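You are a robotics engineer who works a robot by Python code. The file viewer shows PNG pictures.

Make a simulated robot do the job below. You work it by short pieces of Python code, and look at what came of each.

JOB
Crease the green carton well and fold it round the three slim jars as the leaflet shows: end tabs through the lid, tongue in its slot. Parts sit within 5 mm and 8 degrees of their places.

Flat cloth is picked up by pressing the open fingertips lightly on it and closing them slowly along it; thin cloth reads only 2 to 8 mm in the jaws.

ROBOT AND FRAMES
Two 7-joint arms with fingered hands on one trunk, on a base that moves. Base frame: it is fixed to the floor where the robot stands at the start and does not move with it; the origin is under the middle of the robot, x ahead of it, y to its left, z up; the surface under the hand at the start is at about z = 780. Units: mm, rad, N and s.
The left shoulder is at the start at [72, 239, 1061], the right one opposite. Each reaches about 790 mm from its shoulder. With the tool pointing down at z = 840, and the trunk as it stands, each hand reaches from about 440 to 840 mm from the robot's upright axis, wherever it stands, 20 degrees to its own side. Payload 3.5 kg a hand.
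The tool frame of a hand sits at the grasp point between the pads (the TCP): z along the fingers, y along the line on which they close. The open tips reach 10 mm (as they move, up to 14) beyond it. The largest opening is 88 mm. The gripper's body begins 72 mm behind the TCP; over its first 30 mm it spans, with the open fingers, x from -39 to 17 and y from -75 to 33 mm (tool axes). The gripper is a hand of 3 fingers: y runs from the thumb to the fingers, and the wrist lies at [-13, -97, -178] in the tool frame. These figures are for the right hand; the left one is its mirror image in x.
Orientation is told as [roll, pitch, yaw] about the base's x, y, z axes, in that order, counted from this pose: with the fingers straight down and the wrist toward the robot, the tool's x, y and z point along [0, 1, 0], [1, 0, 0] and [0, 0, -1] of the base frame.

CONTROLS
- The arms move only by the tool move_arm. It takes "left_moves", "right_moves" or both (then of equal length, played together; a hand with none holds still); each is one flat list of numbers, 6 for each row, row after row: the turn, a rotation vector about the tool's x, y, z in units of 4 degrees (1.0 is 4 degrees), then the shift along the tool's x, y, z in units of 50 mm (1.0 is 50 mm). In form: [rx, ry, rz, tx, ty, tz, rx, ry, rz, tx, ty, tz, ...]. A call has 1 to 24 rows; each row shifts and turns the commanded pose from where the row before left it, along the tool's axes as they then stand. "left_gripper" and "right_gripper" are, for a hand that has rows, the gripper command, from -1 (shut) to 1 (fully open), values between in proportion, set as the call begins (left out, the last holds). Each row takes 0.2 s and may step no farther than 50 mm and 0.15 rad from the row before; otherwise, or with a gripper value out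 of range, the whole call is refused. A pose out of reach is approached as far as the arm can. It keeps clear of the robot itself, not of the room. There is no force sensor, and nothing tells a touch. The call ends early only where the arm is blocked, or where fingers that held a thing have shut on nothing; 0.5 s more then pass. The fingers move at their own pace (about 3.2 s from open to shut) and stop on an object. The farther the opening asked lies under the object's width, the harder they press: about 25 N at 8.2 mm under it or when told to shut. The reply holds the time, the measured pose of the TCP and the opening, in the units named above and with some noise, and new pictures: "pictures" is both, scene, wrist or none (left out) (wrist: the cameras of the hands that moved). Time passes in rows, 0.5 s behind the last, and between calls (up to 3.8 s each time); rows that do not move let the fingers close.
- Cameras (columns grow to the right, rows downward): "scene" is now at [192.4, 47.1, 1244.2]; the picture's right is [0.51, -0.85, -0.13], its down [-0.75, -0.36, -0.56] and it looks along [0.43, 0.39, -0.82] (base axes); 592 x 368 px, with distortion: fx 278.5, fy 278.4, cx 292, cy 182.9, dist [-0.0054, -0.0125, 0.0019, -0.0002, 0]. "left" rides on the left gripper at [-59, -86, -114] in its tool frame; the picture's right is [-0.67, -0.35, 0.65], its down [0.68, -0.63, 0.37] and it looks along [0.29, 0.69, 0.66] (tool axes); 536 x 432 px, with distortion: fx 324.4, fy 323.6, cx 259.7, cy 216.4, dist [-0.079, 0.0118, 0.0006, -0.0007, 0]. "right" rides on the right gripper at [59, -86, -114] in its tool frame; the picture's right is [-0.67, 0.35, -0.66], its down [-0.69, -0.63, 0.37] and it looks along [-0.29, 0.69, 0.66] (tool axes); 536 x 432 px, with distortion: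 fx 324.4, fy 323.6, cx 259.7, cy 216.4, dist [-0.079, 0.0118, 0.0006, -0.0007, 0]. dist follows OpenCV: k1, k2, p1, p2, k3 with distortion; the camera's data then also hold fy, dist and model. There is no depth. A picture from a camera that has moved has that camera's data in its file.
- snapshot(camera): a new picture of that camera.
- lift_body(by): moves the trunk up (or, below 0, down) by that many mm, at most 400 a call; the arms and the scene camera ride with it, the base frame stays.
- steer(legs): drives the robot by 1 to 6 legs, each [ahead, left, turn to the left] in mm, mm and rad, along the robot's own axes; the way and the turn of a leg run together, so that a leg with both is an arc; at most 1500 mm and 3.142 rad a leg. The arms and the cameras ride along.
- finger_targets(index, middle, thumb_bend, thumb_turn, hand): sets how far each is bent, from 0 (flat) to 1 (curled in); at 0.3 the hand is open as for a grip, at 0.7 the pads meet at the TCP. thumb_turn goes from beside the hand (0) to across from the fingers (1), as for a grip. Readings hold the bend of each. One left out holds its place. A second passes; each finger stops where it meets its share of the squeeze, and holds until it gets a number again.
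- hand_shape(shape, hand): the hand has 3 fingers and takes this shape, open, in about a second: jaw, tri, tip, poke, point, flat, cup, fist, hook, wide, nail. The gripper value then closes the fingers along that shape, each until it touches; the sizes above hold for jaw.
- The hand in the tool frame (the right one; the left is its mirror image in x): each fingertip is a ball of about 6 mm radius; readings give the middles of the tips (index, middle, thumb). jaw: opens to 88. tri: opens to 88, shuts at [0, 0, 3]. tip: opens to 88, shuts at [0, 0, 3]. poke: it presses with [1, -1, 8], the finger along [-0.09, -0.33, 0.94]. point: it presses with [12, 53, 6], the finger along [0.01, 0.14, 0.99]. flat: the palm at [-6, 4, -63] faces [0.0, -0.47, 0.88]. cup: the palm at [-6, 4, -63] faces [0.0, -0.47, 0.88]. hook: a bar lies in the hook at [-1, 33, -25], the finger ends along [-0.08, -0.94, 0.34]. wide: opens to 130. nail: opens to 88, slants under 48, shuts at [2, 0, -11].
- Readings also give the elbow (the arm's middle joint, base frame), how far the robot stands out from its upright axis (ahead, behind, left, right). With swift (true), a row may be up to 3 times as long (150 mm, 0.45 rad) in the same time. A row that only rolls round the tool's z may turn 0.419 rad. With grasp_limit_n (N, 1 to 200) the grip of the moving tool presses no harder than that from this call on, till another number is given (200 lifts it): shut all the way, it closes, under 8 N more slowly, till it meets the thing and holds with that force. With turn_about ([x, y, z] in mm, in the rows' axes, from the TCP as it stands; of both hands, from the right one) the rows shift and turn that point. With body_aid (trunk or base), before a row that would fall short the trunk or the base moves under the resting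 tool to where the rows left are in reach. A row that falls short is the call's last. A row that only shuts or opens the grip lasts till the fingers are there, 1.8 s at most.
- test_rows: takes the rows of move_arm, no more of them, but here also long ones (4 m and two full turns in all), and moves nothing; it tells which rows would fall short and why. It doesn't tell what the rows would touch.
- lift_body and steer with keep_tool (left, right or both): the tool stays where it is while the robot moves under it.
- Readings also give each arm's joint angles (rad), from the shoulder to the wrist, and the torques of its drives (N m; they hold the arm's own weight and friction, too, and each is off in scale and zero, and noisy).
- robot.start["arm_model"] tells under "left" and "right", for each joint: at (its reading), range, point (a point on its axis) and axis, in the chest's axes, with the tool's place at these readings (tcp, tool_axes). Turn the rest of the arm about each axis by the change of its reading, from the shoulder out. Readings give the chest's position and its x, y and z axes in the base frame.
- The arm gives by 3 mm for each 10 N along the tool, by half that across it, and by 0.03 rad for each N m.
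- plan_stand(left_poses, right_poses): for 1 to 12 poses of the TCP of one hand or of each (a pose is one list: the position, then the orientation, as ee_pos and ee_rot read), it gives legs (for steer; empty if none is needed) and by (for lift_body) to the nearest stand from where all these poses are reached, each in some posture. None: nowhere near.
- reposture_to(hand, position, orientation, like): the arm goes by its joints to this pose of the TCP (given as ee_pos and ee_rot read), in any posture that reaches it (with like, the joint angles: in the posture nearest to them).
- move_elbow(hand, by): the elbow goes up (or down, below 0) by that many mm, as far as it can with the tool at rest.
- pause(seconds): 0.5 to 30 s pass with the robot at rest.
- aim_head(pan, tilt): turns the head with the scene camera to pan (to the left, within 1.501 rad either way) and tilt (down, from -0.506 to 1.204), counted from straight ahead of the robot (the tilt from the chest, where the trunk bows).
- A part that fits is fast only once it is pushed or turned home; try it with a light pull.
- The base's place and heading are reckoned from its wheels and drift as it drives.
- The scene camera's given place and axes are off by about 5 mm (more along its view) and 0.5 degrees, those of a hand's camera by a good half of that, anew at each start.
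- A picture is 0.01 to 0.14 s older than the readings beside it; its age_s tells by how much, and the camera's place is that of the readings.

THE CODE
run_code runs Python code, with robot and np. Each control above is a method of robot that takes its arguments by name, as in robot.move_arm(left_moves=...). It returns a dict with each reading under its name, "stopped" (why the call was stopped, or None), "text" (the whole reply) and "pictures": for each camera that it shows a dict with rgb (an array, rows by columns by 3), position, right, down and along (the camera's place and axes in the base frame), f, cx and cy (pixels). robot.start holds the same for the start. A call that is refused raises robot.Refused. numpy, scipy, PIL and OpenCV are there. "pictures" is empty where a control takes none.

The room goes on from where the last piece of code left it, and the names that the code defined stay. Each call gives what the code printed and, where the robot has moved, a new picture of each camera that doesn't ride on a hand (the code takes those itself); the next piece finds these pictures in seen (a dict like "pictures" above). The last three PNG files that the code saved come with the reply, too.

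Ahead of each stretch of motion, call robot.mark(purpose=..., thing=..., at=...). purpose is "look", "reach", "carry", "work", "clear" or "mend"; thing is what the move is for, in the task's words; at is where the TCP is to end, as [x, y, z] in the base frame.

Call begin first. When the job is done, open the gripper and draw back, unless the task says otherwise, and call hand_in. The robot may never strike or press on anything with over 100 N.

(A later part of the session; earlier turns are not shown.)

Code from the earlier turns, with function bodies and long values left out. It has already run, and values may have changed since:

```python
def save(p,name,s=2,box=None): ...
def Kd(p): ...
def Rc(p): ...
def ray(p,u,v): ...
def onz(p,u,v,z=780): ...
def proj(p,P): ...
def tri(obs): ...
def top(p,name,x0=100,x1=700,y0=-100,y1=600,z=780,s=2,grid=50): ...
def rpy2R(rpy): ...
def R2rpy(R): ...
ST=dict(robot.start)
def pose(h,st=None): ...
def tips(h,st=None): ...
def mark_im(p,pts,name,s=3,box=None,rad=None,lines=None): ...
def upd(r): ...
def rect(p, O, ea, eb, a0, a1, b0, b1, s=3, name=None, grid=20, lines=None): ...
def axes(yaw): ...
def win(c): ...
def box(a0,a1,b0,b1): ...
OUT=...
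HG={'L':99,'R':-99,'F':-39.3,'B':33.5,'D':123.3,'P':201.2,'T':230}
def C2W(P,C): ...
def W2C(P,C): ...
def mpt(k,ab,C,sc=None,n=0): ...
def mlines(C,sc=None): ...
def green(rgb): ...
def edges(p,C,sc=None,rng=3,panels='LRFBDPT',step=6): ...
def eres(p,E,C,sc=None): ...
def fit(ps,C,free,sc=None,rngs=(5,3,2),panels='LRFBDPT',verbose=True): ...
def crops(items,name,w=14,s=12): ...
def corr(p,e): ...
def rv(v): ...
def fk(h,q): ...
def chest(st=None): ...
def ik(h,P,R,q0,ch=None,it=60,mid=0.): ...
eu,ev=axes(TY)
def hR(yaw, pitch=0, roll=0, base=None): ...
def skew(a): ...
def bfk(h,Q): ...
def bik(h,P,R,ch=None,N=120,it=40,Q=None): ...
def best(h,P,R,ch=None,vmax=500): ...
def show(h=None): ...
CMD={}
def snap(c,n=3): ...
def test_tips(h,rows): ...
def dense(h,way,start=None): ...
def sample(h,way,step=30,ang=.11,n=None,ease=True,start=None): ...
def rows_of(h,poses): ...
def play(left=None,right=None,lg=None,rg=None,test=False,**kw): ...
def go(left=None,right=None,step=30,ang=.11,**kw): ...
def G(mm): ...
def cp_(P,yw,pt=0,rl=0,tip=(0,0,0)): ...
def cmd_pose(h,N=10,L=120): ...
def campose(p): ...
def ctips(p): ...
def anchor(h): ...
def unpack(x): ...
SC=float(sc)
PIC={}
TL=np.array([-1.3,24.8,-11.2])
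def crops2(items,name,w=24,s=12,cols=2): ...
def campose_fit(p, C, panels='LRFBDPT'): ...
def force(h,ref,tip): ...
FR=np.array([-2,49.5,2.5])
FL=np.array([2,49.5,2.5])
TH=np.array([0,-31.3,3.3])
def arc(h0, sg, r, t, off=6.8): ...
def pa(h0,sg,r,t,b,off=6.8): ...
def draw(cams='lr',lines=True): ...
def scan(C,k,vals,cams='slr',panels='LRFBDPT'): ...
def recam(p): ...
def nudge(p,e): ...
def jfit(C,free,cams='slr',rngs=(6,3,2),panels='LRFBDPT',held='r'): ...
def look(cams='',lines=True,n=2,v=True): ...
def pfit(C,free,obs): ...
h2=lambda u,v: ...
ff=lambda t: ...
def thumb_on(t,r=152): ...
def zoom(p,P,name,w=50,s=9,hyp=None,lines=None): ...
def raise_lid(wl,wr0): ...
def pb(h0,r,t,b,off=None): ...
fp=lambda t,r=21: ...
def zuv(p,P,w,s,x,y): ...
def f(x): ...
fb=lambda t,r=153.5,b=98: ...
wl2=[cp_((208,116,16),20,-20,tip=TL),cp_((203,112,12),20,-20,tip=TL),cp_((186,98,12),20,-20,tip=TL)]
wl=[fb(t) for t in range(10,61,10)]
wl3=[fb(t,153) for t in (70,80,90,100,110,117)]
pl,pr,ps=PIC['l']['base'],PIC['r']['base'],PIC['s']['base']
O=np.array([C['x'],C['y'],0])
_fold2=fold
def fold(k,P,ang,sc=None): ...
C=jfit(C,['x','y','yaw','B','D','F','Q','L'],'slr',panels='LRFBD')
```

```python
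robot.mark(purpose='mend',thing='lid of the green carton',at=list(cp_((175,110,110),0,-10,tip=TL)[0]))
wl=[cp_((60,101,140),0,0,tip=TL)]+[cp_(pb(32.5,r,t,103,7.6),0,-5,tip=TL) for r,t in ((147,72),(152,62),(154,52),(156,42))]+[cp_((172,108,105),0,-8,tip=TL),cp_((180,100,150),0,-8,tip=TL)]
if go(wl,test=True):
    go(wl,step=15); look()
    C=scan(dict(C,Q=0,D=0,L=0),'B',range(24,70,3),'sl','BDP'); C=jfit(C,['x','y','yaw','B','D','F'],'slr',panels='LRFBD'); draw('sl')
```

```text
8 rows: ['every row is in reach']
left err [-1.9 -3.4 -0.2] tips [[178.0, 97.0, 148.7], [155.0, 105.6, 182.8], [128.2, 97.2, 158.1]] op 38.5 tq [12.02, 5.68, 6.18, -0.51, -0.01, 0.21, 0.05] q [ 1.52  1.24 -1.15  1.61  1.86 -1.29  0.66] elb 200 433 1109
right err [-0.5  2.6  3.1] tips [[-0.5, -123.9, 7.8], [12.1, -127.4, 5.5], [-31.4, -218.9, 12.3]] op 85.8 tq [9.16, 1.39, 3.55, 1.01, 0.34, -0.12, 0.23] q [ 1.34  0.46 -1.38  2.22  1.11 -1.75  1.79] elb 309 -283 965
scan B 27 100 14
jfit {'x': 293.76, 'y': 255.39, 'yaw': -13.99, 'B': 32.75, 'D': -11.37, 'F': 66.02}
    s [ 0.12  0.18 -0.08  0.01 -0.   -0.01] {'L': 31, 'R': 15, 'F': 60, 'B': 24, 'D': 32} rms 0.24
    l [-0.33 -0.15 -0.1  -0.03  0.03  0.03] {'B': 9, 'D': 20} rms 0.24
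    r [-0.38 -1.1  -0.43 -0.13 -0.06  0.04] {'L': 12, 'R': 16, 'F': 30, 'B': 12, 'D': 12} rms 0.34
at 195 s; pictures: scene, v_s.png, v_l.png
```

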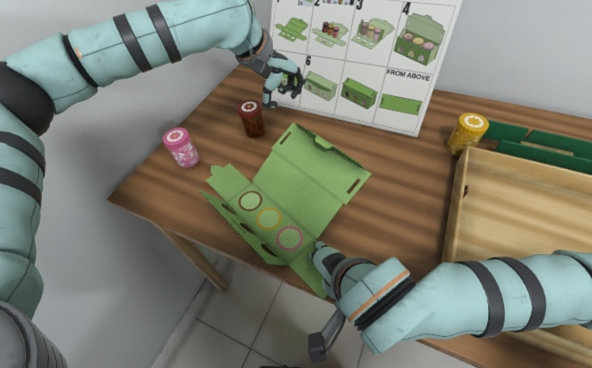

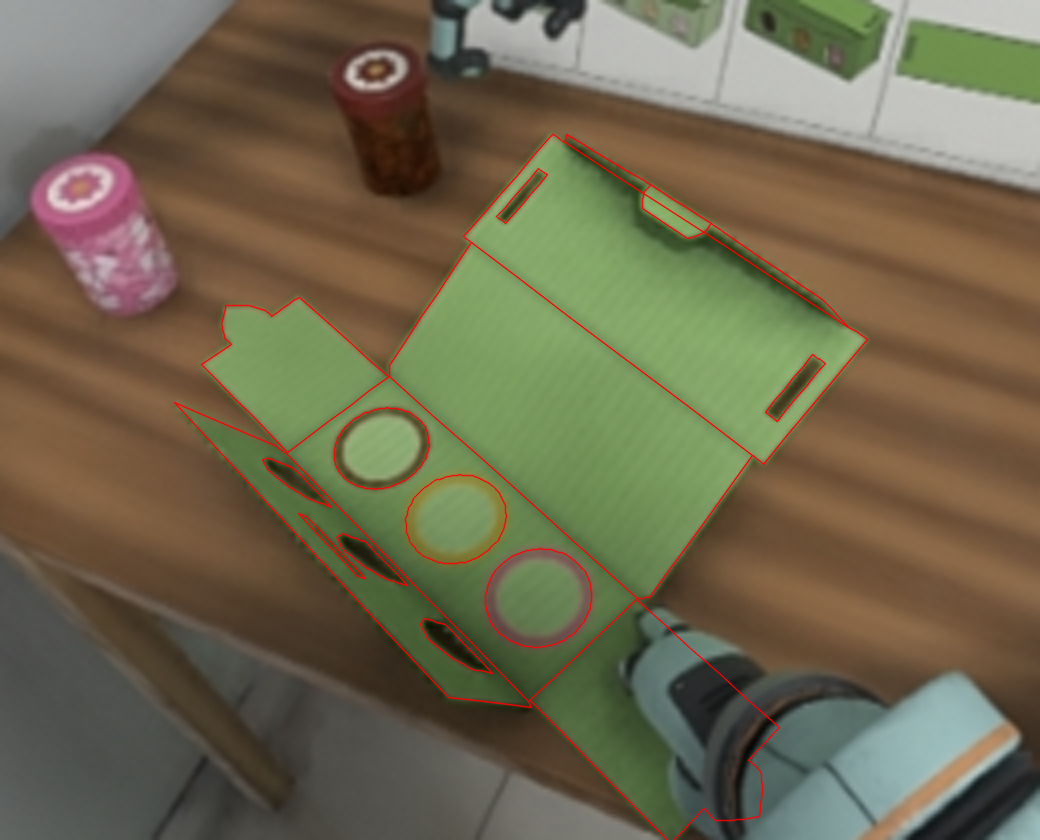

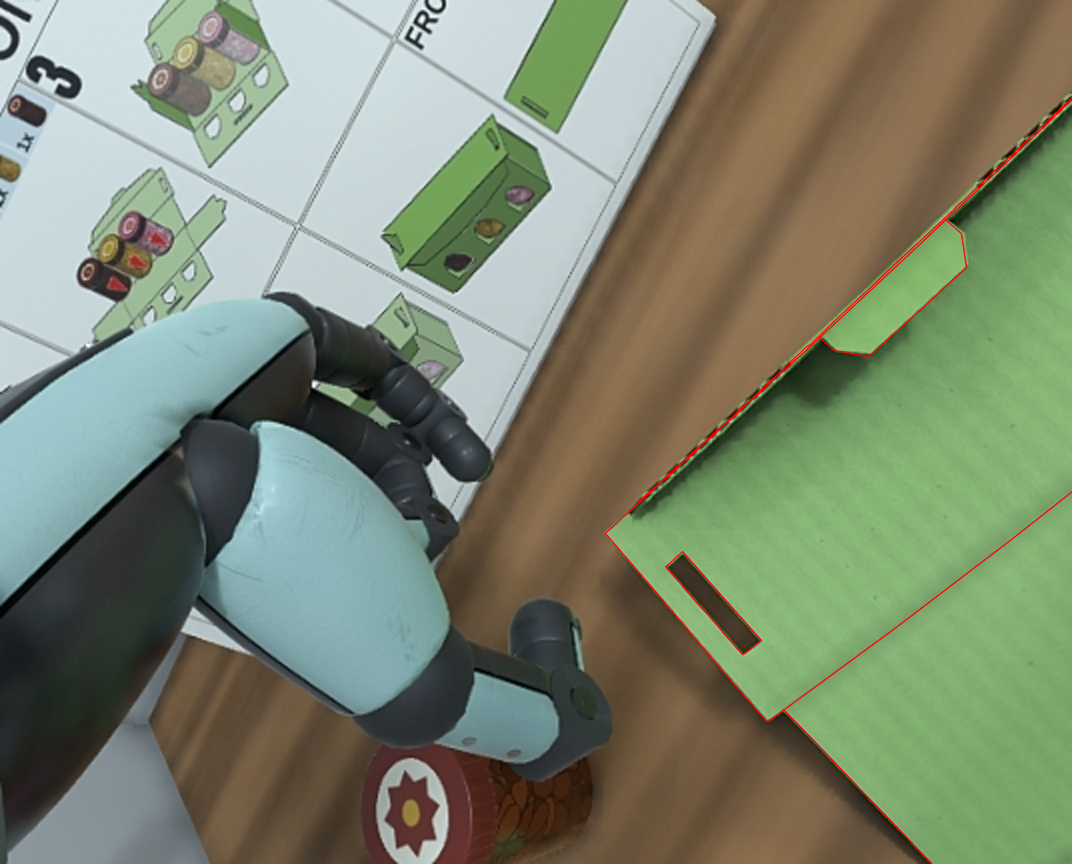

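```python
upd(robot.hand_shape(shape='jaw',hand='left'))
FJ=np.array([1.8,32.8,2.8]); TJ=np.array([0,-33.8,3.])
fb=lambda t,r=154:cp_(pb(32.5,r,t,-45,7.6),-10,np.interp(t,[30,85],[-25,0]),tip=FJ)
robot.mark(purpose='reach',thing='lid of the green carton',at=list(fb(26)[0]))
w0=[cp_((190,-30,125),-10,-20,tip=FJ),cp_((194,-45,100),-10,-25,tip=FJ)]; w1=[cp_((190,-45,62),-10,-25,tip=FJ),cp_((174,-45,60),-10,-25,tip=FJ)]
w2=[fb(t) for t in (30,40,50,60,70,80)]; w3=[fb(t) for t in (90,100,110,116)]
if go(w0+w1+w2+w3,test=True):
    go(w0,lg=G(55),n=8); print(ST['left_fingertips']); go(w1,step=12)
    robot.mark(purpose='work',thing='back crease of the green carton',at=list(fb(116)[0]))
    go(w2,step=20); look()
    C=jfit(dict(C,B=78,D=4),['x','y','yaw','B','D'],'slr',panels='LRFBD',rngs=(8,4,2)); draw('sr')
```

```text
17 rows: ['left hand would fall short: row 15, 16, 17 (row 15: joint 4 at its end (1 is at the shoulder); short by 16.0 mm and 0.0 rad; the last pose is in reach with the trunk moved by 50.0 mm; with body_aid the robot looks for a place from which the rows are in reach)']
at 196 s; pictures: scene
```

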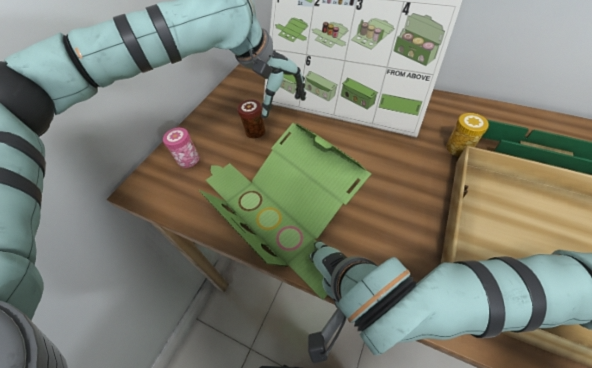

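```python
fb=lambda t,r=154:cp_(pb(32.5,r,t,-40,7.6),np.interp(t,[30,110],[-10,-22]),-25,tip=FJ)
w0=[cp_((190,-30,125),-10,-20,tip=FJ),cp_((194,-40,100),-10,-25,tip=FJ)]; w1=[cp_((190,-40,62),-10,-25,tip=FJ),cp_((174,-40,60),-10,-25,tip=FJ)]
w2=[fb(t) for t in (30,40,50,60,70,80)]; w3=[fb(t) for t in (90,100,110,116)]
if go(w0+w1+w2+w3,test=True):
    go(w0,lg=G(55),n=8); print(ST['left_fingertips']); go(w1,step=12)
    robot.mark(purpose='work',thing='back crease of the green carton',at=list(fb(116)[0]))
    go(w2,step=20); look()
    C=jfit(dict(C,B=78,D=4),['x','y','yaw','B','D'],'slr',panels='LRFBD',rngs=(8,4,2)); draw('sr')
```

```text
17 rows: ['every row is in reach']
[[-4.7, 33.0, 3.8], [9.4, 32.8, 3.4], [-0.1, -33.9, 2.9]]
left err [-1.8 -3.2 -0.4] tips [[64.1, -49.7, 148.9], [66.9, -36.0, 149.3], [6.7, -26.7, 178.2]] op 55.1 tq [11.24, 2.93, 5.39, -1.46, 0.09, -0.1, 0.03] q [ 1.73  1.27 -1.25  2.08  2.18 -1.63  0.93] elb 196 427 1155
right err [-0.1  2.7  3.1] tips [[-0.2, -123.9, 7.9], [13.2, -127.6, 5.3], [-31.1, -219.0, 12.2]] op 85.9 tq [9.22, 1.42, 3.0, 1.36, 0.51, -0.2, 0.15] q [ 1.34  0.46 -1.38  2.22  1.11 -1.75  1.79] elb 309 -283 965
jfit {'x': 293.54, 'y': 255.17, 'yaw': -13.93, 'B': 83.91, 'D': -7.25}
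    s [ 0.23  0.07 -0.35  0.02  0.03  0.01] {'L': 30, 'R': 15, 'F': 61, 'B': 24, 'D': 34} rms 0.32
    l [-0.68  0.13 -2.46  0.14  0.06 -0.15] {'L': 10, 'R': 28, 'F': 61, 'B': 23, 'D': 24} rms 0.44
    r [-0.69 -0.6  -0.34 -0.22 -0.02 -0.01] {'L': 11, 'R': 17, 'F': 30, 'B': 10, 'D': 9} rms 0.47
at 204 s; pictures: scene, v_s.png, v_r.png
```

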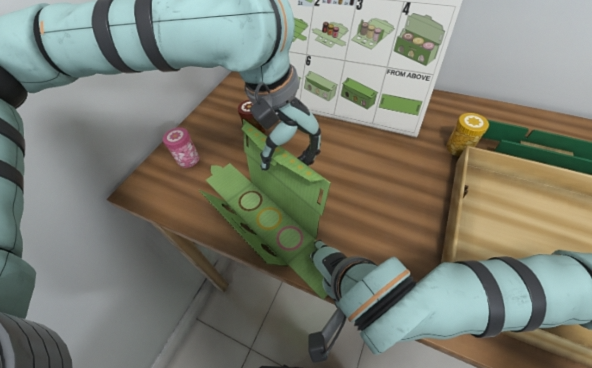

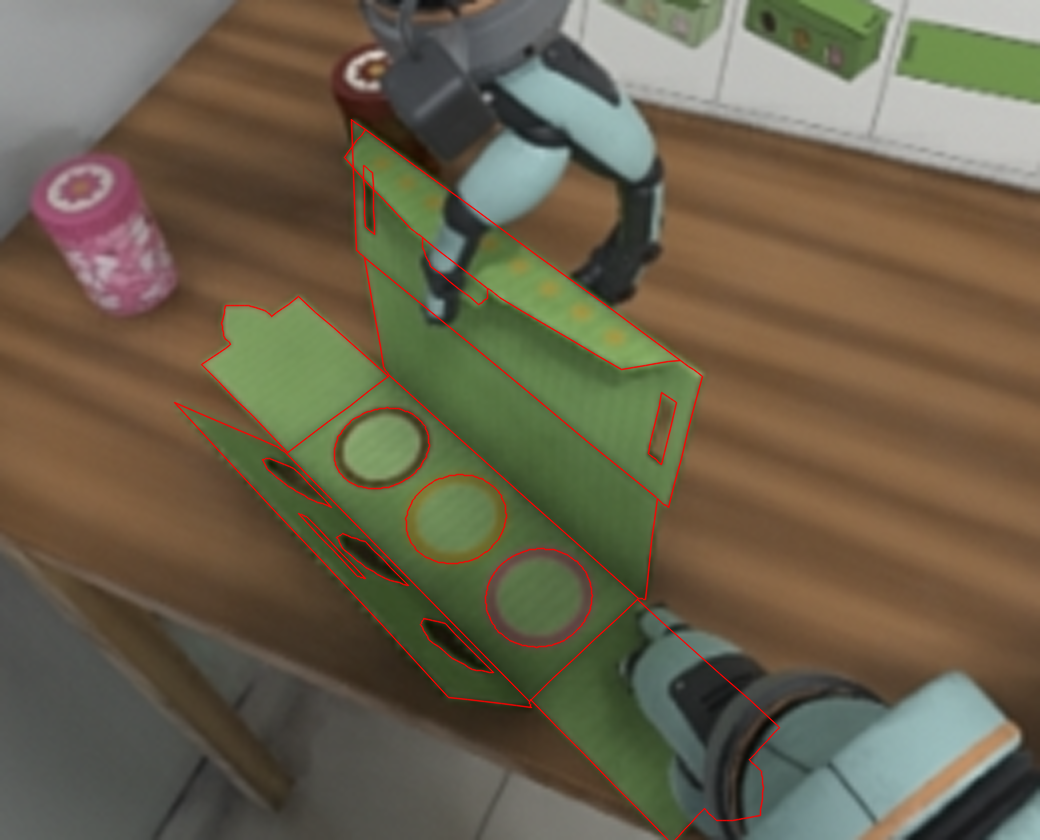

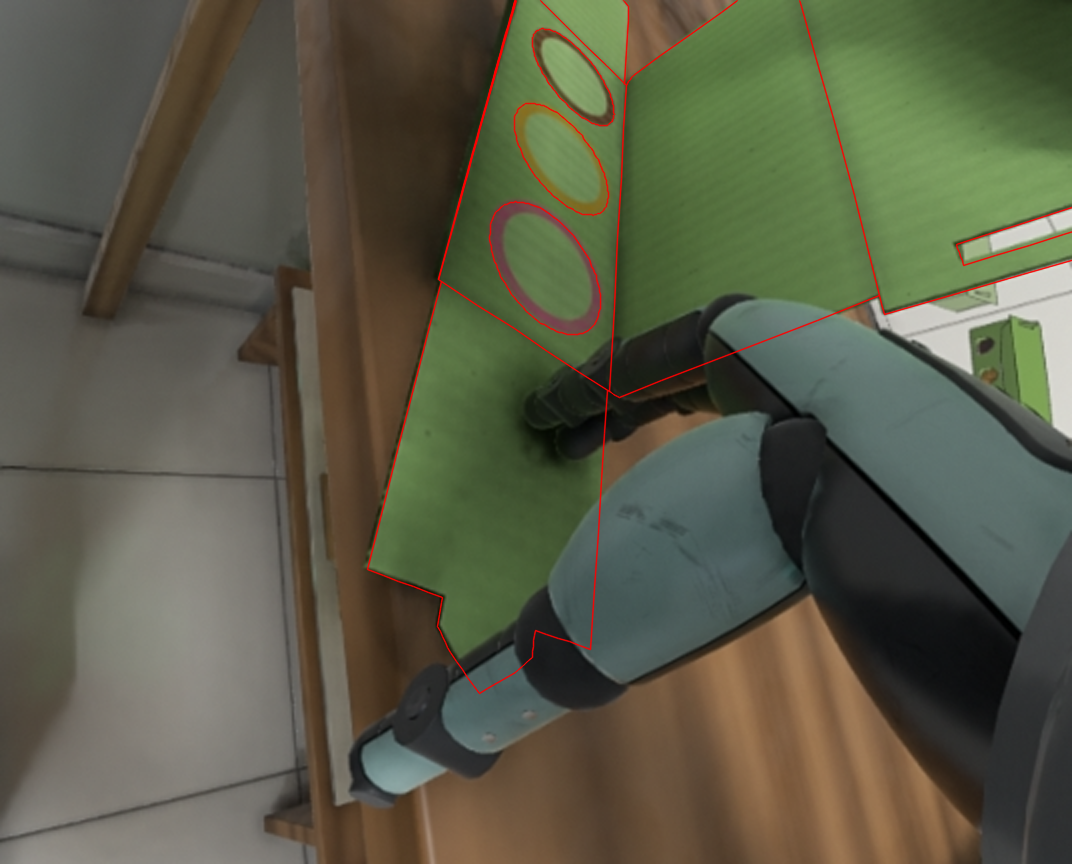

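```python
go([fb(t) for t in (90,100,107,113)],step=18); look(v=False)
C=jfit(dict(C,B=116,D=-6),['x','y','yaw','B','D'],'slr',panels='LRFBD',rngs=(6,3,2))
fb2=lambda t:cp_(pb(32.5,154,t,-42,7.6),np.interp(t,[45,110],[-5,-22]),np.interp(t,[45,85],[-10,-25]),tip=FJ)
go([fb2(t) for t in (105,95,85,75,65,55,46)],step=28); look()
C=scan(dict(C,D=-11),'B',range(46,76,3),'sl','BDP'); C=jfit(C,['x','y','yaw','B','D','F'],'slr',panels='LRFBD'); draw('s')
```

```text
jfit {'x': 293.65, 'y': 254.44, 'yaw': -14.08, 'B': 113.7, 'D': 0.92}
    s [0.02 0.31 0.01 0.01 0.01 0.02] {'L': 13, 'R': 14, 'F': 65, 'B': 11, 'D': 16} rms 0.64
    l [ 0.74 -0.47 -5.56 -0.12  0.09 -0.2 ] {'L': 18, 'R': 21, 'F': 40, 'B': 16, 'D': 28} rms 1.02
    r [-0.96 -2.67  0.29 -0.06  0.18 -0.18] {'L': 9, 'R': 17, 'F': 31, 'B': 12, 'D': 12} rms 0.62
left err [-0.1 -3.7 -0.4] tips [[145.8, -52.1, 104.5], [145.5, -38.1, 104.5], [79.3, -41.5, 117.0]] op 55.1 tq [11.37, 4.55, 6.15, -0.44, -0.14, 0.08, 0.04] q [ 1.56  1.15 -1.23  2.02  1.69 -1.36  1.12] elb 220 417 1109
right err [0.1 2.4 2.9] tips [[0.1, -123.2, 7.6], [13.6, -126.9, 5.1], [-30.7, -218.3, 12.0]] op 85.8 tq [8.75, 0.72, 3.1, 1.65, 0.56, 0.01, 0.16] q [ 1.34  0.46 -1.38  2.22  1.11 -1.75  1.79] elb 309 -283 965
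scan B 52 84 49
jfit {'x': 293.97, 'y': 255.39, 'yaw': -13.92, 'B': 51.36, 'D': -9.87, 'F': 65.9}
    s [ 0.15  0.13 -0.11  0.   -0.    0.01] {'L': 32, 'R': 15, 'F': 61, 'B': 24, 'D': 29} rms 0.21
    l [-0.35  0.1  -1.21  0.04  0.05 -0.24] {'R': 2, 'B': 12, 'D': 27} rms 0.57
    r [-0.55 -1.11 -0.17 -0.2  -0.1   0.04] {'L': 12, 'R': 17, 'F': 30, 'B': 14, 'D': 14} rms 0.46
at 208 s; pictures: scene, v_s.png
```

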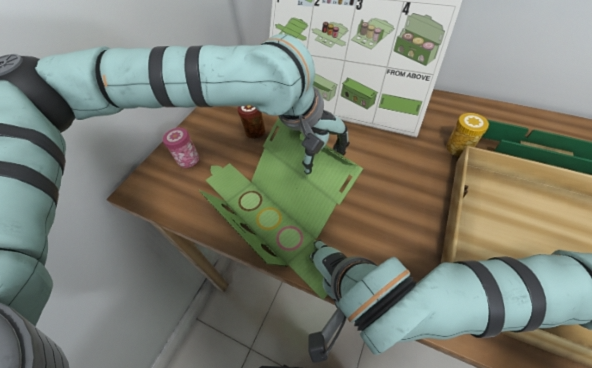

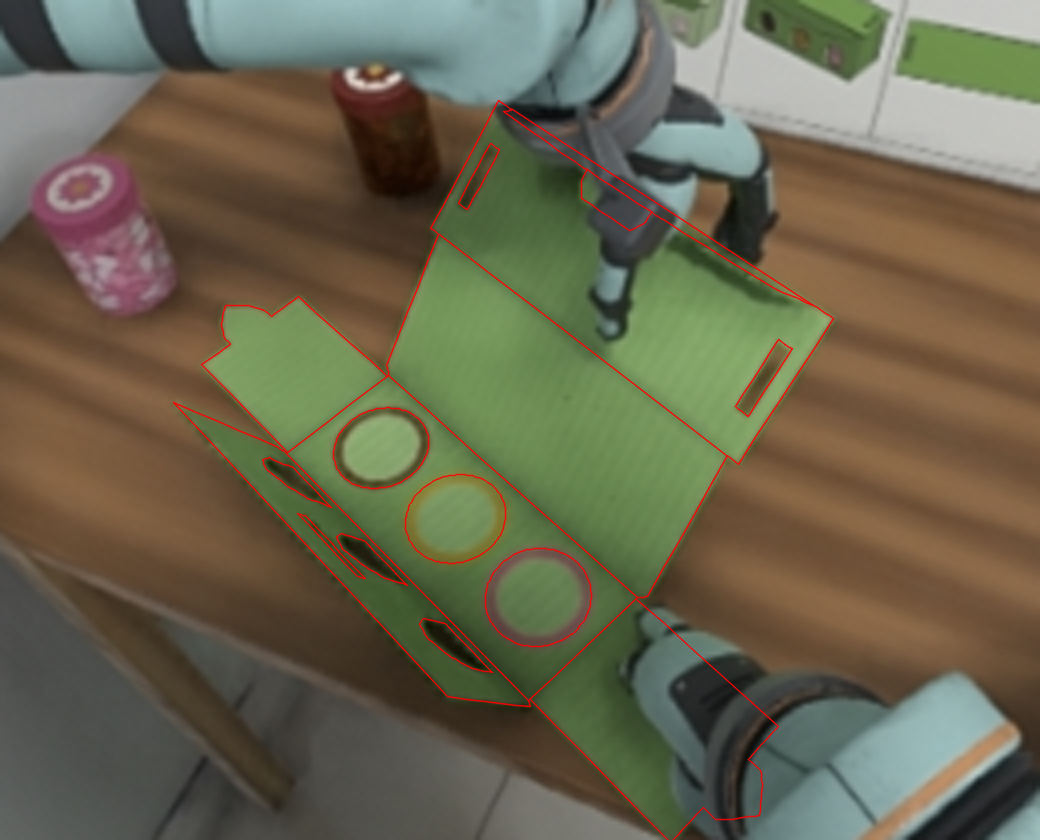

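```python
TRT=np.array([0,-50.5,1.])
wl=[cp_((100,-42,102),-5,-8,tip=TJ),cp_((115,-42,85),-5,-6,tip=TJ),cp_((128,-42,70),-5,-4,tip=TJ),cp_((139,-42,52),-5,-2,tip=TJ),cp_((146,-42,32),-5,0,tip=TJ),cp_((149.5,-42,14),-5,3,tip=TJ)]
wl2=[cp_((150,-42,4.5),-5,3,tip=TJ)]
wr=[cp_((8,-124,28),70,-3,tip=FR),cp_((-19,-161,30),50,5,tip=TRT)]; wr2=[cp_((-19,-161,3.5),50,6,tip=TRT)]
robot.mark(purpose='work',thing='back of the green carton',at=list(wl2[0][0]))
if go(wl+wl2,wr+wr2,test=True):
    go(wl,step=22); go(wl2,step=5)
    robot.mark(purpose='reach',thing='end panel of the green carton',at=list(wr2[0][0]))
    go(None,wr,step=18); go(None,wr2,step=8)
    robot.mark(purpose='reach',thing='lid of the green carton',at=list(cp_((190,-10,12),-10,-25,tip=FJ)[0]))
    go([cp_((217,-35,25),-7,-18,tip=FJ),cp_((214,-12,35),-10,-27,tip=FJ)],step=15)
    look(); C=scan(dict(C,D=-9),'B',range(8,30,2),'sl','BDP'); C=jfit(C,['x','y','yaw','B','D','F'],'slr',panels='LRFBD'); draw('sl'); print(W2C(mpt('D',(201.2,0),C),C))
```

```text
7 rows: ['every row is in reach']
left err [-2.  -3.1 -0.4] tips [[210.4, -21.6, 33.9], [213.0, -7.7, 33.9], [153.3, -6.0, 65.9]] op 54.6 tq [15.28, 4.3, 5.59, -0.08, -0.02, 0.08, 0.08] q [ 1.6   0.79 -1.33  1.33  1.97 -1.52  0.7 ] elb 279 329 1074
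right err [0.3 0.5 1.8] tips [[41.9, -82.1, 15.0], [53.6, -89.8, 12.6], [-18.1, -160.4, 4.8]] op 81.6 tq [10.12, 0.13, 5.27, 2.47, -0.19, 0.02, 0.19] q [ 1.36  0.31 -1.4   2.05  1.03 -1.97  2.17] elb 311 -238 959
scan B 8 64 14
jfit {'x': 294.11, 'y': 255.35, 'yaw': -13.89, 'B': 4.26, 'D': -9.23, 'F': 65.83}
    s [ 0.08  0.23 -0.14  0.    0.01 -0.01] {'L': 32, 'R': 5, 'F': 64, 'B': 19, 'D': 28} rms 0.23
    l [-0.47 -0.23 -1.19 -0.13  0.07 -0.  ] {'B': 1, 'D': 33} rms 0.56
    r [-0.04 -1.61 -2.57 -0.03 -0.21  0.47] {'L': 1, 'R': 23, 'F': 11, 'B': 17, 'D': 12} rms 0.58
[[194.8    0.    -0.06]]
at 217 s; pictures: scene, v_s.png, v_l.png
```

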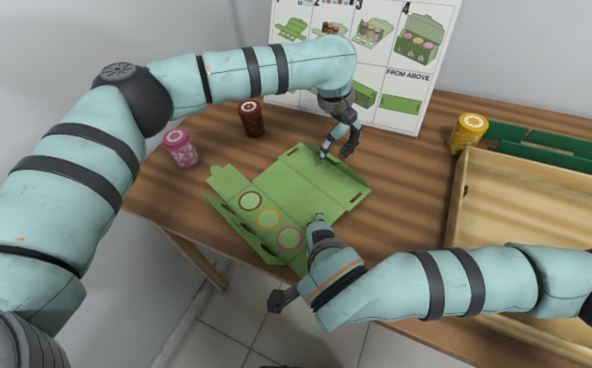

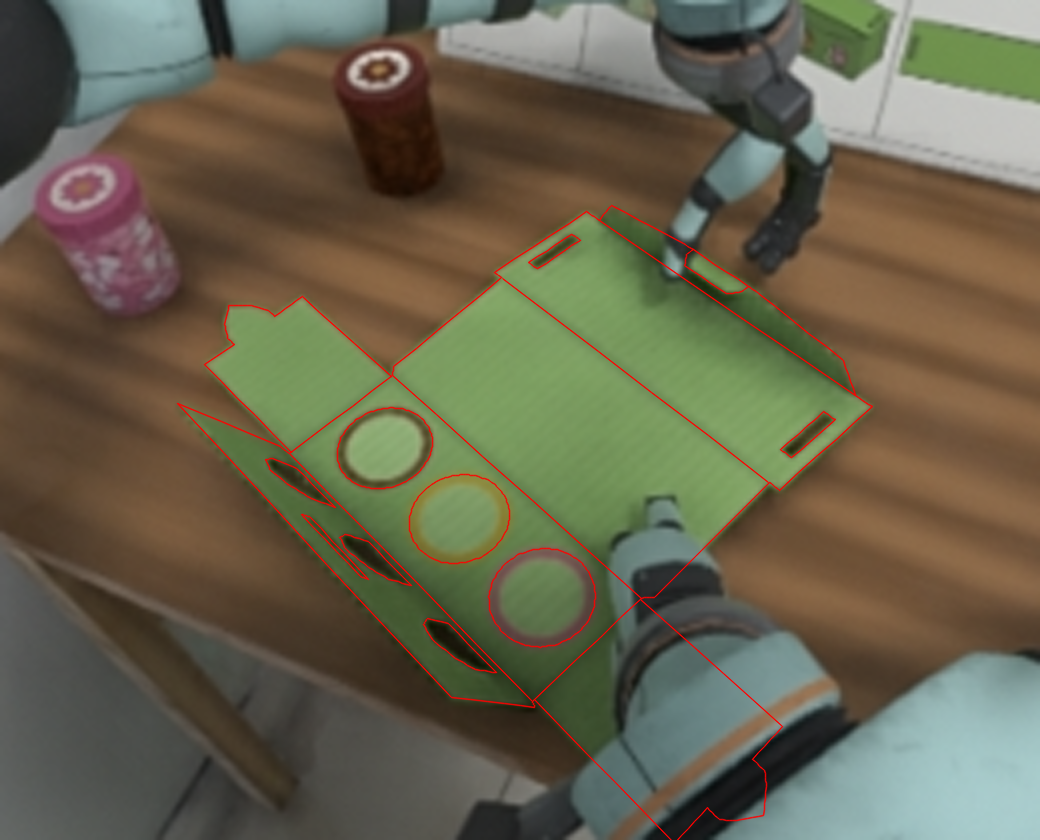

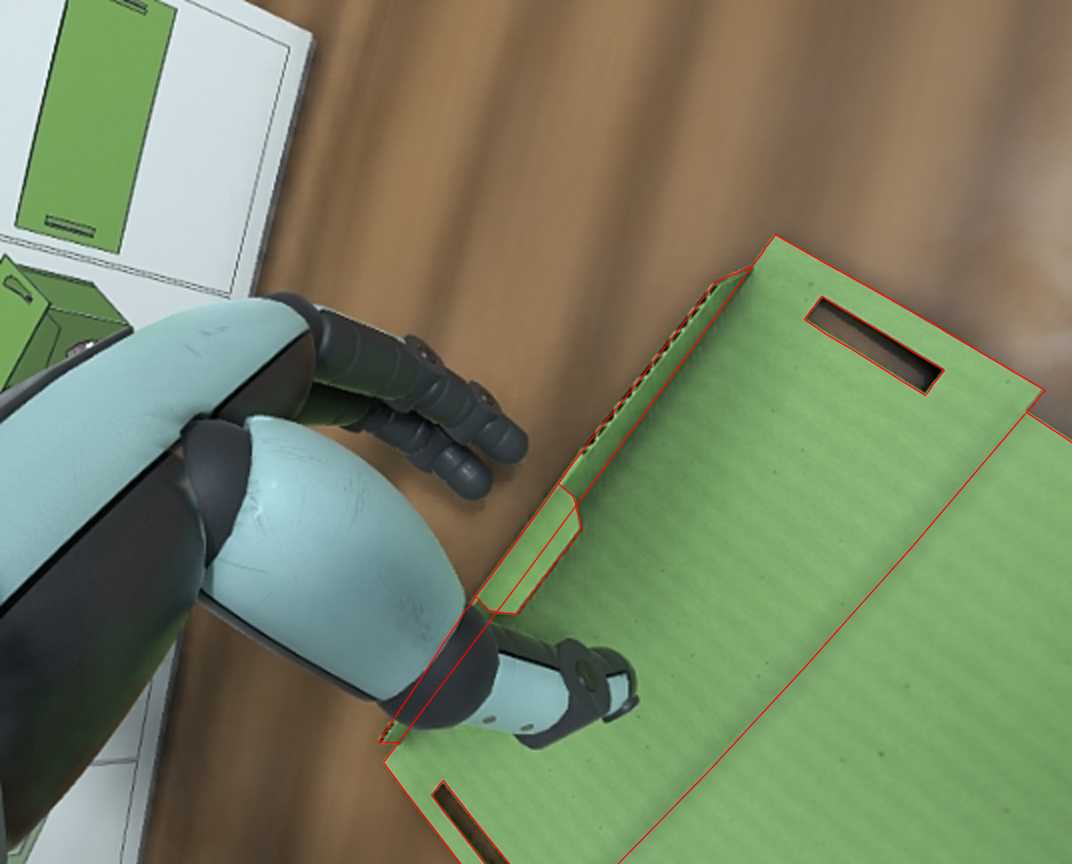

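```python
def fpin(ph):
    t=np.radians(ph); d,z=195.5-32.5,15
    return cp_((32.5+d*np.cos(t)-z*np.sin(t),-42,d*np.sin(t)+z*np.cos(t)),0,ph*1.03,tip=(0,0,3))
w0=[cp_((192,-40,40),0,-5,tip=(0,0,3)),fpin(0)]; w1=[fpin(t) for t in (9,18,27,36,45,54)]
robot.mark(purpose='reach',thing='flap of the green carton',at=list(fpin(0)[0]))
if go(w0+w1,test=True):
    go(w0,step=15,lg=G(40)); play([fpin(0)]*2,lg=-1,grasp_limit_n=8)
    look(); print(ST['left_opening']); draw('l',False)
```

```text
15 rows: ['every row is in reach']
left err [-0.6 -2.2 -0.7] tips [[196.9, -48.2, 14.8], [198.0, -35.2, 15.8], [186.7, -43.2, 14.7]] op 0.1 tq [12.34, 4.61, 5.66, 1.1, 0.13, 0.07, 0.06] q [ 1.39  0.92 -1.29  1.75  1.18 -1.09  1.19] elb 248 377 1034
right err [0.2 2.1 1.7] tips [[41.6, -80.5, 14.8], [53.3, -88.3, 12.4], [-17.8, -156.0, 6.5]] op 76.5 tq [9.91, 0.07, 4.85, 1.08, -0.25, -0.25, 0.11] q [ 1.36  0.31 -1.4   2.05  1.03 -1.97  2.17] elb 307 -239 958
0.1
at 222 s; pictures: scene, v_l.png
```

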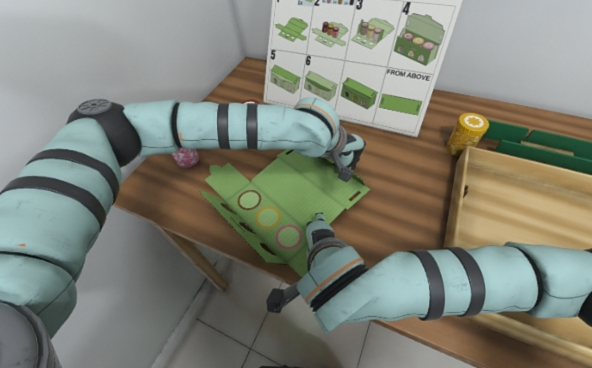

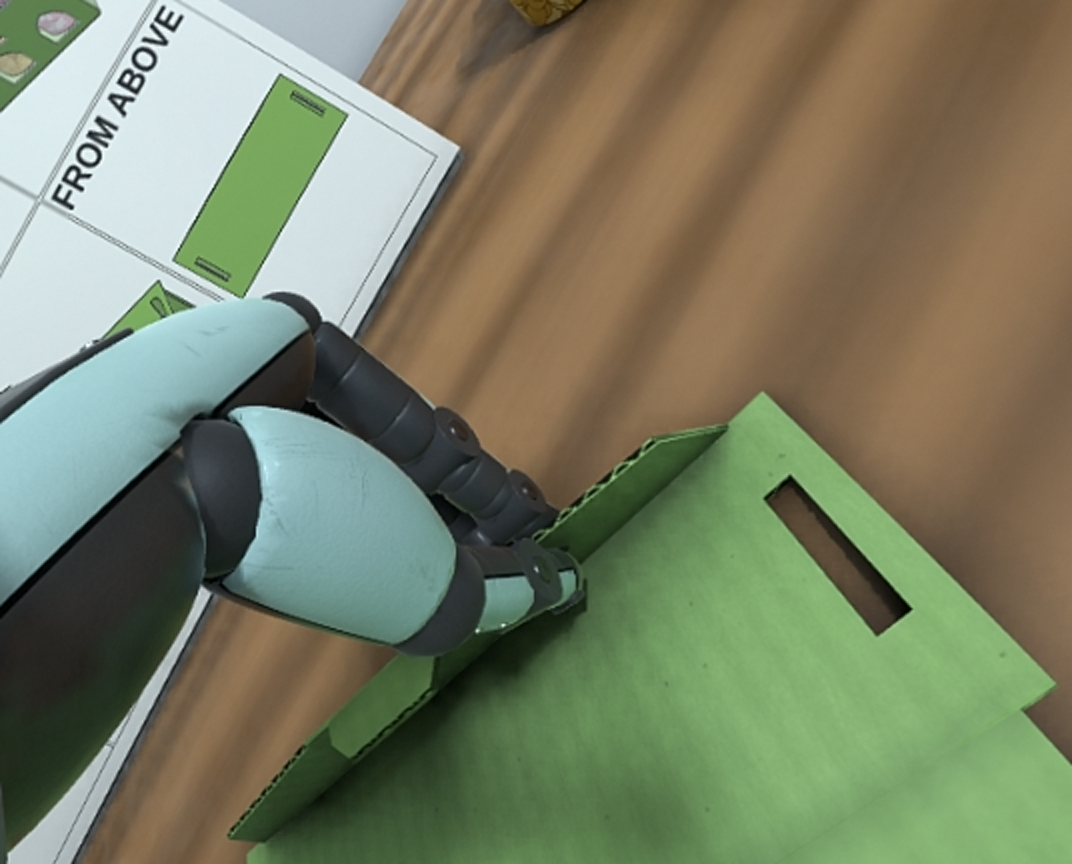

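```python
robot.mark(purpose='work',thing='lid of the green carton',at=list(fpin(54)[0]))
wr=[cp_((-19,-161,3.5),72,6,tip=TRT)]
sl=sample('left',w1,25); sr=sample('right',wr,25,.14)
if play(sl,sr,test=True):
    play([CMD['left']]+sl,sr); look(v=False)
    c=jfit(dict(C,B=58,D=-8),['x','y','yaw','B','D'],'slr',panels='LRFBD',rngs=(8,4,2))
    go([fpin(t) for t in (45,36,27,18,13)],step=25)
    play([fpin(13)]*2,lg=G(55),grasp_limit_n=200)
    look(); C=scan(dict(c,D=-9),'B',range(6,36,2),'sl','BDP'); C=jfit(C,['x','y','yaw','B','D','F'],'slr',panels='LRFBD'); draw('sl'); print(W2C(mpt('D',(201.2,0),C),C))
```

```text
11 rows: ['every row is in reach']
jfit {'x': 293.39, 'y': 256.98, 'yaw': -13.12, 'B': 58.43, 'D': -10.87}
    s [ 0.09  0.1  -1.38 -0.17  0.03 -0.  ] {'L': 19, 'R': 12, 'F': 26, 'B': 14, 'D': 32} rms 0.35
    l [-1.24 -0.57 -1.21 -0.06  0.12  0.03] {'D': 19} rms 0.90
    r [ 0.37 -0.03 -1.87 -0.45  0.12  0.02] {'L': 21, 'R': 17, 'F': 5, 'B': 12, 'D': 11} rms 0.49
left err [-0.2 -2.5 -1.6] tips [[219.6, -49.7, 57.8], [219.5, -35.5, 56.3], [153.9, -44.0, 43.2]] op 52.6 tq [11.75, 4.97, 6.02, 0.7, -0.23, 0.04, 0.09] q [ 1.29  1.02 -1.22  1.96  0.85 -1.03  1.37] elb 219 407 1029
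right err [0.4 0.3 2. ] tips [[8.2, -65.3, 15.1], [21.9, -68.2, 12.7], [-17.6, -157.2, 6.7]] op 76.1 tq [10.45, 0.5, 4.86, 1.59, -0.21, -0.11, 0.2] q [ 1.42  0.4  -1.45  2.06  0.91 -1.5   1.71] elb 316 -258 982
scan B 12 60 41
jfit {'x': 294.27, 'y': 258.35, 'yaw': -13.08, 'B': 15.37, 'D': -10.85, 'F': 65.92}
    s [ 0.03 -0.03 -0.04 -0.01 -0.    0.  ] {'L': 31, 'R': 11, 'F': 62, 'B': 18, 'D': 12} rms 0.26
    l [-0.84  0.85  0.01  0.05  0.05 -0.04] {'B': 1, 'D': 20} rms 0.52
    r [ 0.57 -0.56 -1.19 -0.01  0.08 -0.08] {'L': 21, 'R': 17, 'F': 17, 'B': 12, 'D': 13} rms 0.36
[[191.97  -0.    29.06]]
at 231 s; pictures: scene, v_s.png, v_l.png
```

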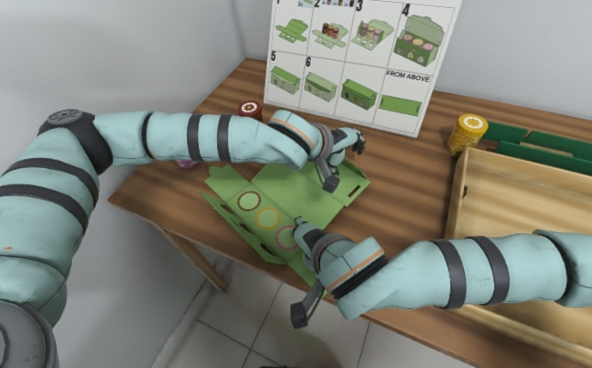

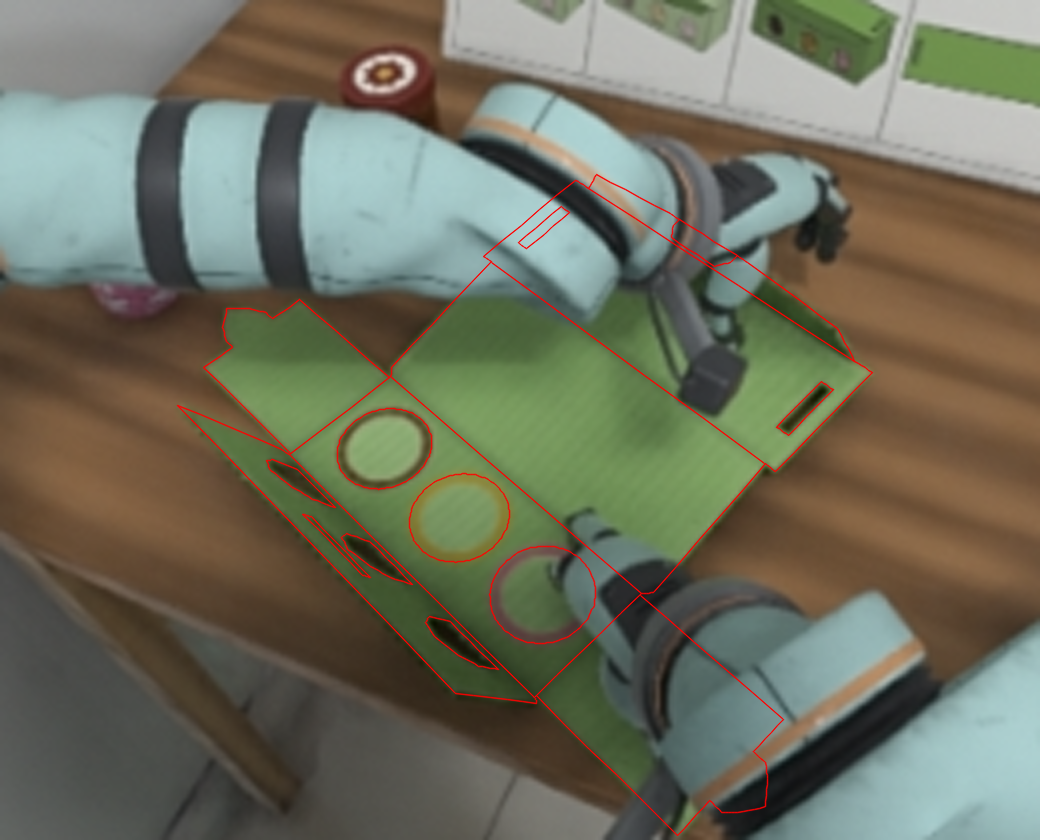

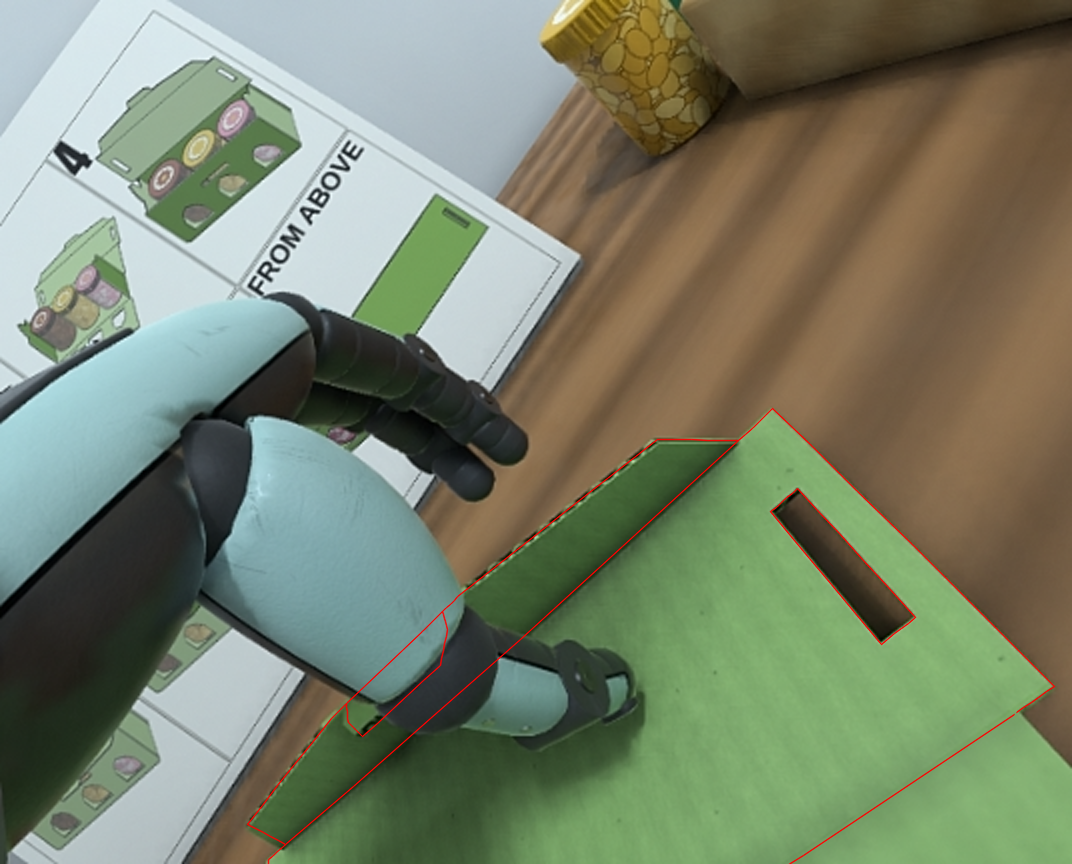

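```python
import inspect
look('slr'); show()
print(FR,FL,TRT,FJ,TJ,TH,TL)
print(HG); print({k:[np.array(l).round(1).tolist() for l in v] for k,v in OUT.items()})
```

```text
left err [-0.1 -2.5 -1.6] tips [[219.5, -55.8, 57.8], [219.6, -41.6, 56.3], [153.8, -49.2, 43.2]] op 52.6 tq [11.75, 4.97, 6.02, 0.7, -0.23, 0.04, 0.09] q [ 1.29  1.02 -1.22  1.96  0.85 -1.03  1.37] elb 219 407 1029
right err [0.5 0.5 2.3] tips [[8.0, -68.2, 15.4], [21.6, -71.2, 13.0], [-19.2, -159.6, 7.1]] op 76.1 tq [10.45, 0.5, 4.86, 1.59, -0.21, -0.11, 0.2] q [ 1.42  0.4  -1.45  2.06  0.91 -1.5   1.71] elb 316 -258 982
left [466.5 170.9 835.4] inC [187.55 -46.21  53.9 ] err [ 0.7   1.28 -0.3 ] rot [ 0.08 -0.15 -0.06] open 52.6 
   q [ 1.29  1.02 -1.22  1.96  0.85 -1.03  1.37] elbow u 219 v 407 z 1029 bend [0.45, 0.45, 0.48, 1.0] 
   tips [[-5.2, 32.8, 2.5], [9.0, 32.4, 4.0], [0.4, -34.5, 1.4]] tq [11.75, 4.97, 6.02, 0.7, -0.23, 0.04, 0.09]
right [264.6 145.6 793.8] inC [  -3.39 -116.54   12.3 ] err [ 1.11 -0.57  2.53] rot [-0.21  0.4  -0.04] open 76.1 
   q [ 1.42  0.4  -1.45  2.06  0.91 -1.5   1.71] elbow u 316 v -258 z 982 bend [0.31, 0.3, 0.38, 0.97] 
   tips [[4.0, 49.0, 1.4], [-9.9, 50.3, 3.9], [0.1, -46.7, 0.5]] tq [10.45, 0.5, 4.86, 1.59, -0.21, -0.11, 0.2]
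[-2.  49.5  2.5] [ 2.  49.5  2.5] [  0.  -50.5   1. ] [ 1.8 32.8  2.8] [  0.  -33.8   3. ] [  0.  -31.3   3.3] [ -1.3  24.8 -11.2]
{'L': 99, 'R': -99, 'F': -39.3, 'B': 33.5, 'D': 123.3, 'P': 201.2, 'T': 230}
{'L': [[[32.7, 99.0], [32.7, 188.0], [12.0, 188.0], [12.0, 195.0], [7.2, 205.8], [-2.8, 216.3], [-12.8, 205.8], [-17.6, 195.0], [-17.6, 188.0], [-38.3, 188.0], [-38.3, 99.0]]], 'R': [[[32.7, -99.0], [32.7, -188.0], [12.0, -188.0], [12.0, -195.0], [7.2, -200.0], [-2.8, -207.0], [-12.8, -200.0], [-17.6, -195.0], [-17.6, -188.0], [-38.3, -188.0], [-38.3, -99.0]]], 'F': [[[-39.3, 99.0], [-44.0, 103.3], [-128.7, 103.3], [-128.7, -103.3], [-44.0, -103.3], [-39.3, -99.0]], [[-50.5, 17.3], [-50.5, -17.3], [-72.5, -17.3], [-84.0, -11.3], [-91.0, 0.0], [-84.0, 11.3], [-72.5, 17.3], [-50.5, 17.3]], [[-50.5, 80.7], [-50.5, 46.1], [-72.5, 46.1], [-84.0, 52.1], [-91.0, 63.4], [-84.0, 74.7], [-72.5, 80.7], [-50.5, 80.7]], [[-50.5, -46.1], [-50.5, -80.7], [-72.5, -80.7], [-84.0, -74.7], [-91.0, -63.4], [-84.0, -52.1], [-72.5, -46.1], [-50.5, -46.1]], [[-97.7, -23.0], [-97.7, 23.0], [-104.5, 23.0], [-104.5, -23.0], [-97.7, -23.0]]], 'B': [[[33.5, 99.0], [38.0, 103.3], [123.3, 103.3]], [[33.5, -99.0], [38.0, -103.3], [123.3, -103.3]]], 'D': [[[123.3, 103.3], [123.3, 110.0], [201.2, 110.0], [201.2, 99.0]], [[123.3, -103.3], [123.3, -110.0], [201.2, -110.0], [201.2, -99.0]], [[143.7, 94.0], [143.7, 101.6], [180.0, 101.6], [180.0, 94.0], [143.7, 94.0]], [[143.7, -94.0], [143.7, -101.6], [180.0, -101.6], [180.0, -94.0], [143.7, -94.0]]], 'P': [[[201.2, 99.0], [221.6, 87.5], [230.0, 28.0], [230.0, 20.7]], [[201.2, -99.0], [221.6, -87.5], [230.0, -28.0], [230.0, -20.7]]], 'T': [[[230.0, 20.7], [235.5, 20.7], [242.5, 15.7], [242.5, -15.7], [235.5, -20.7], [230.0, -20.7]]]}
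at 233 s; pictures: v_s.png, v_l.png, v_r.png
```

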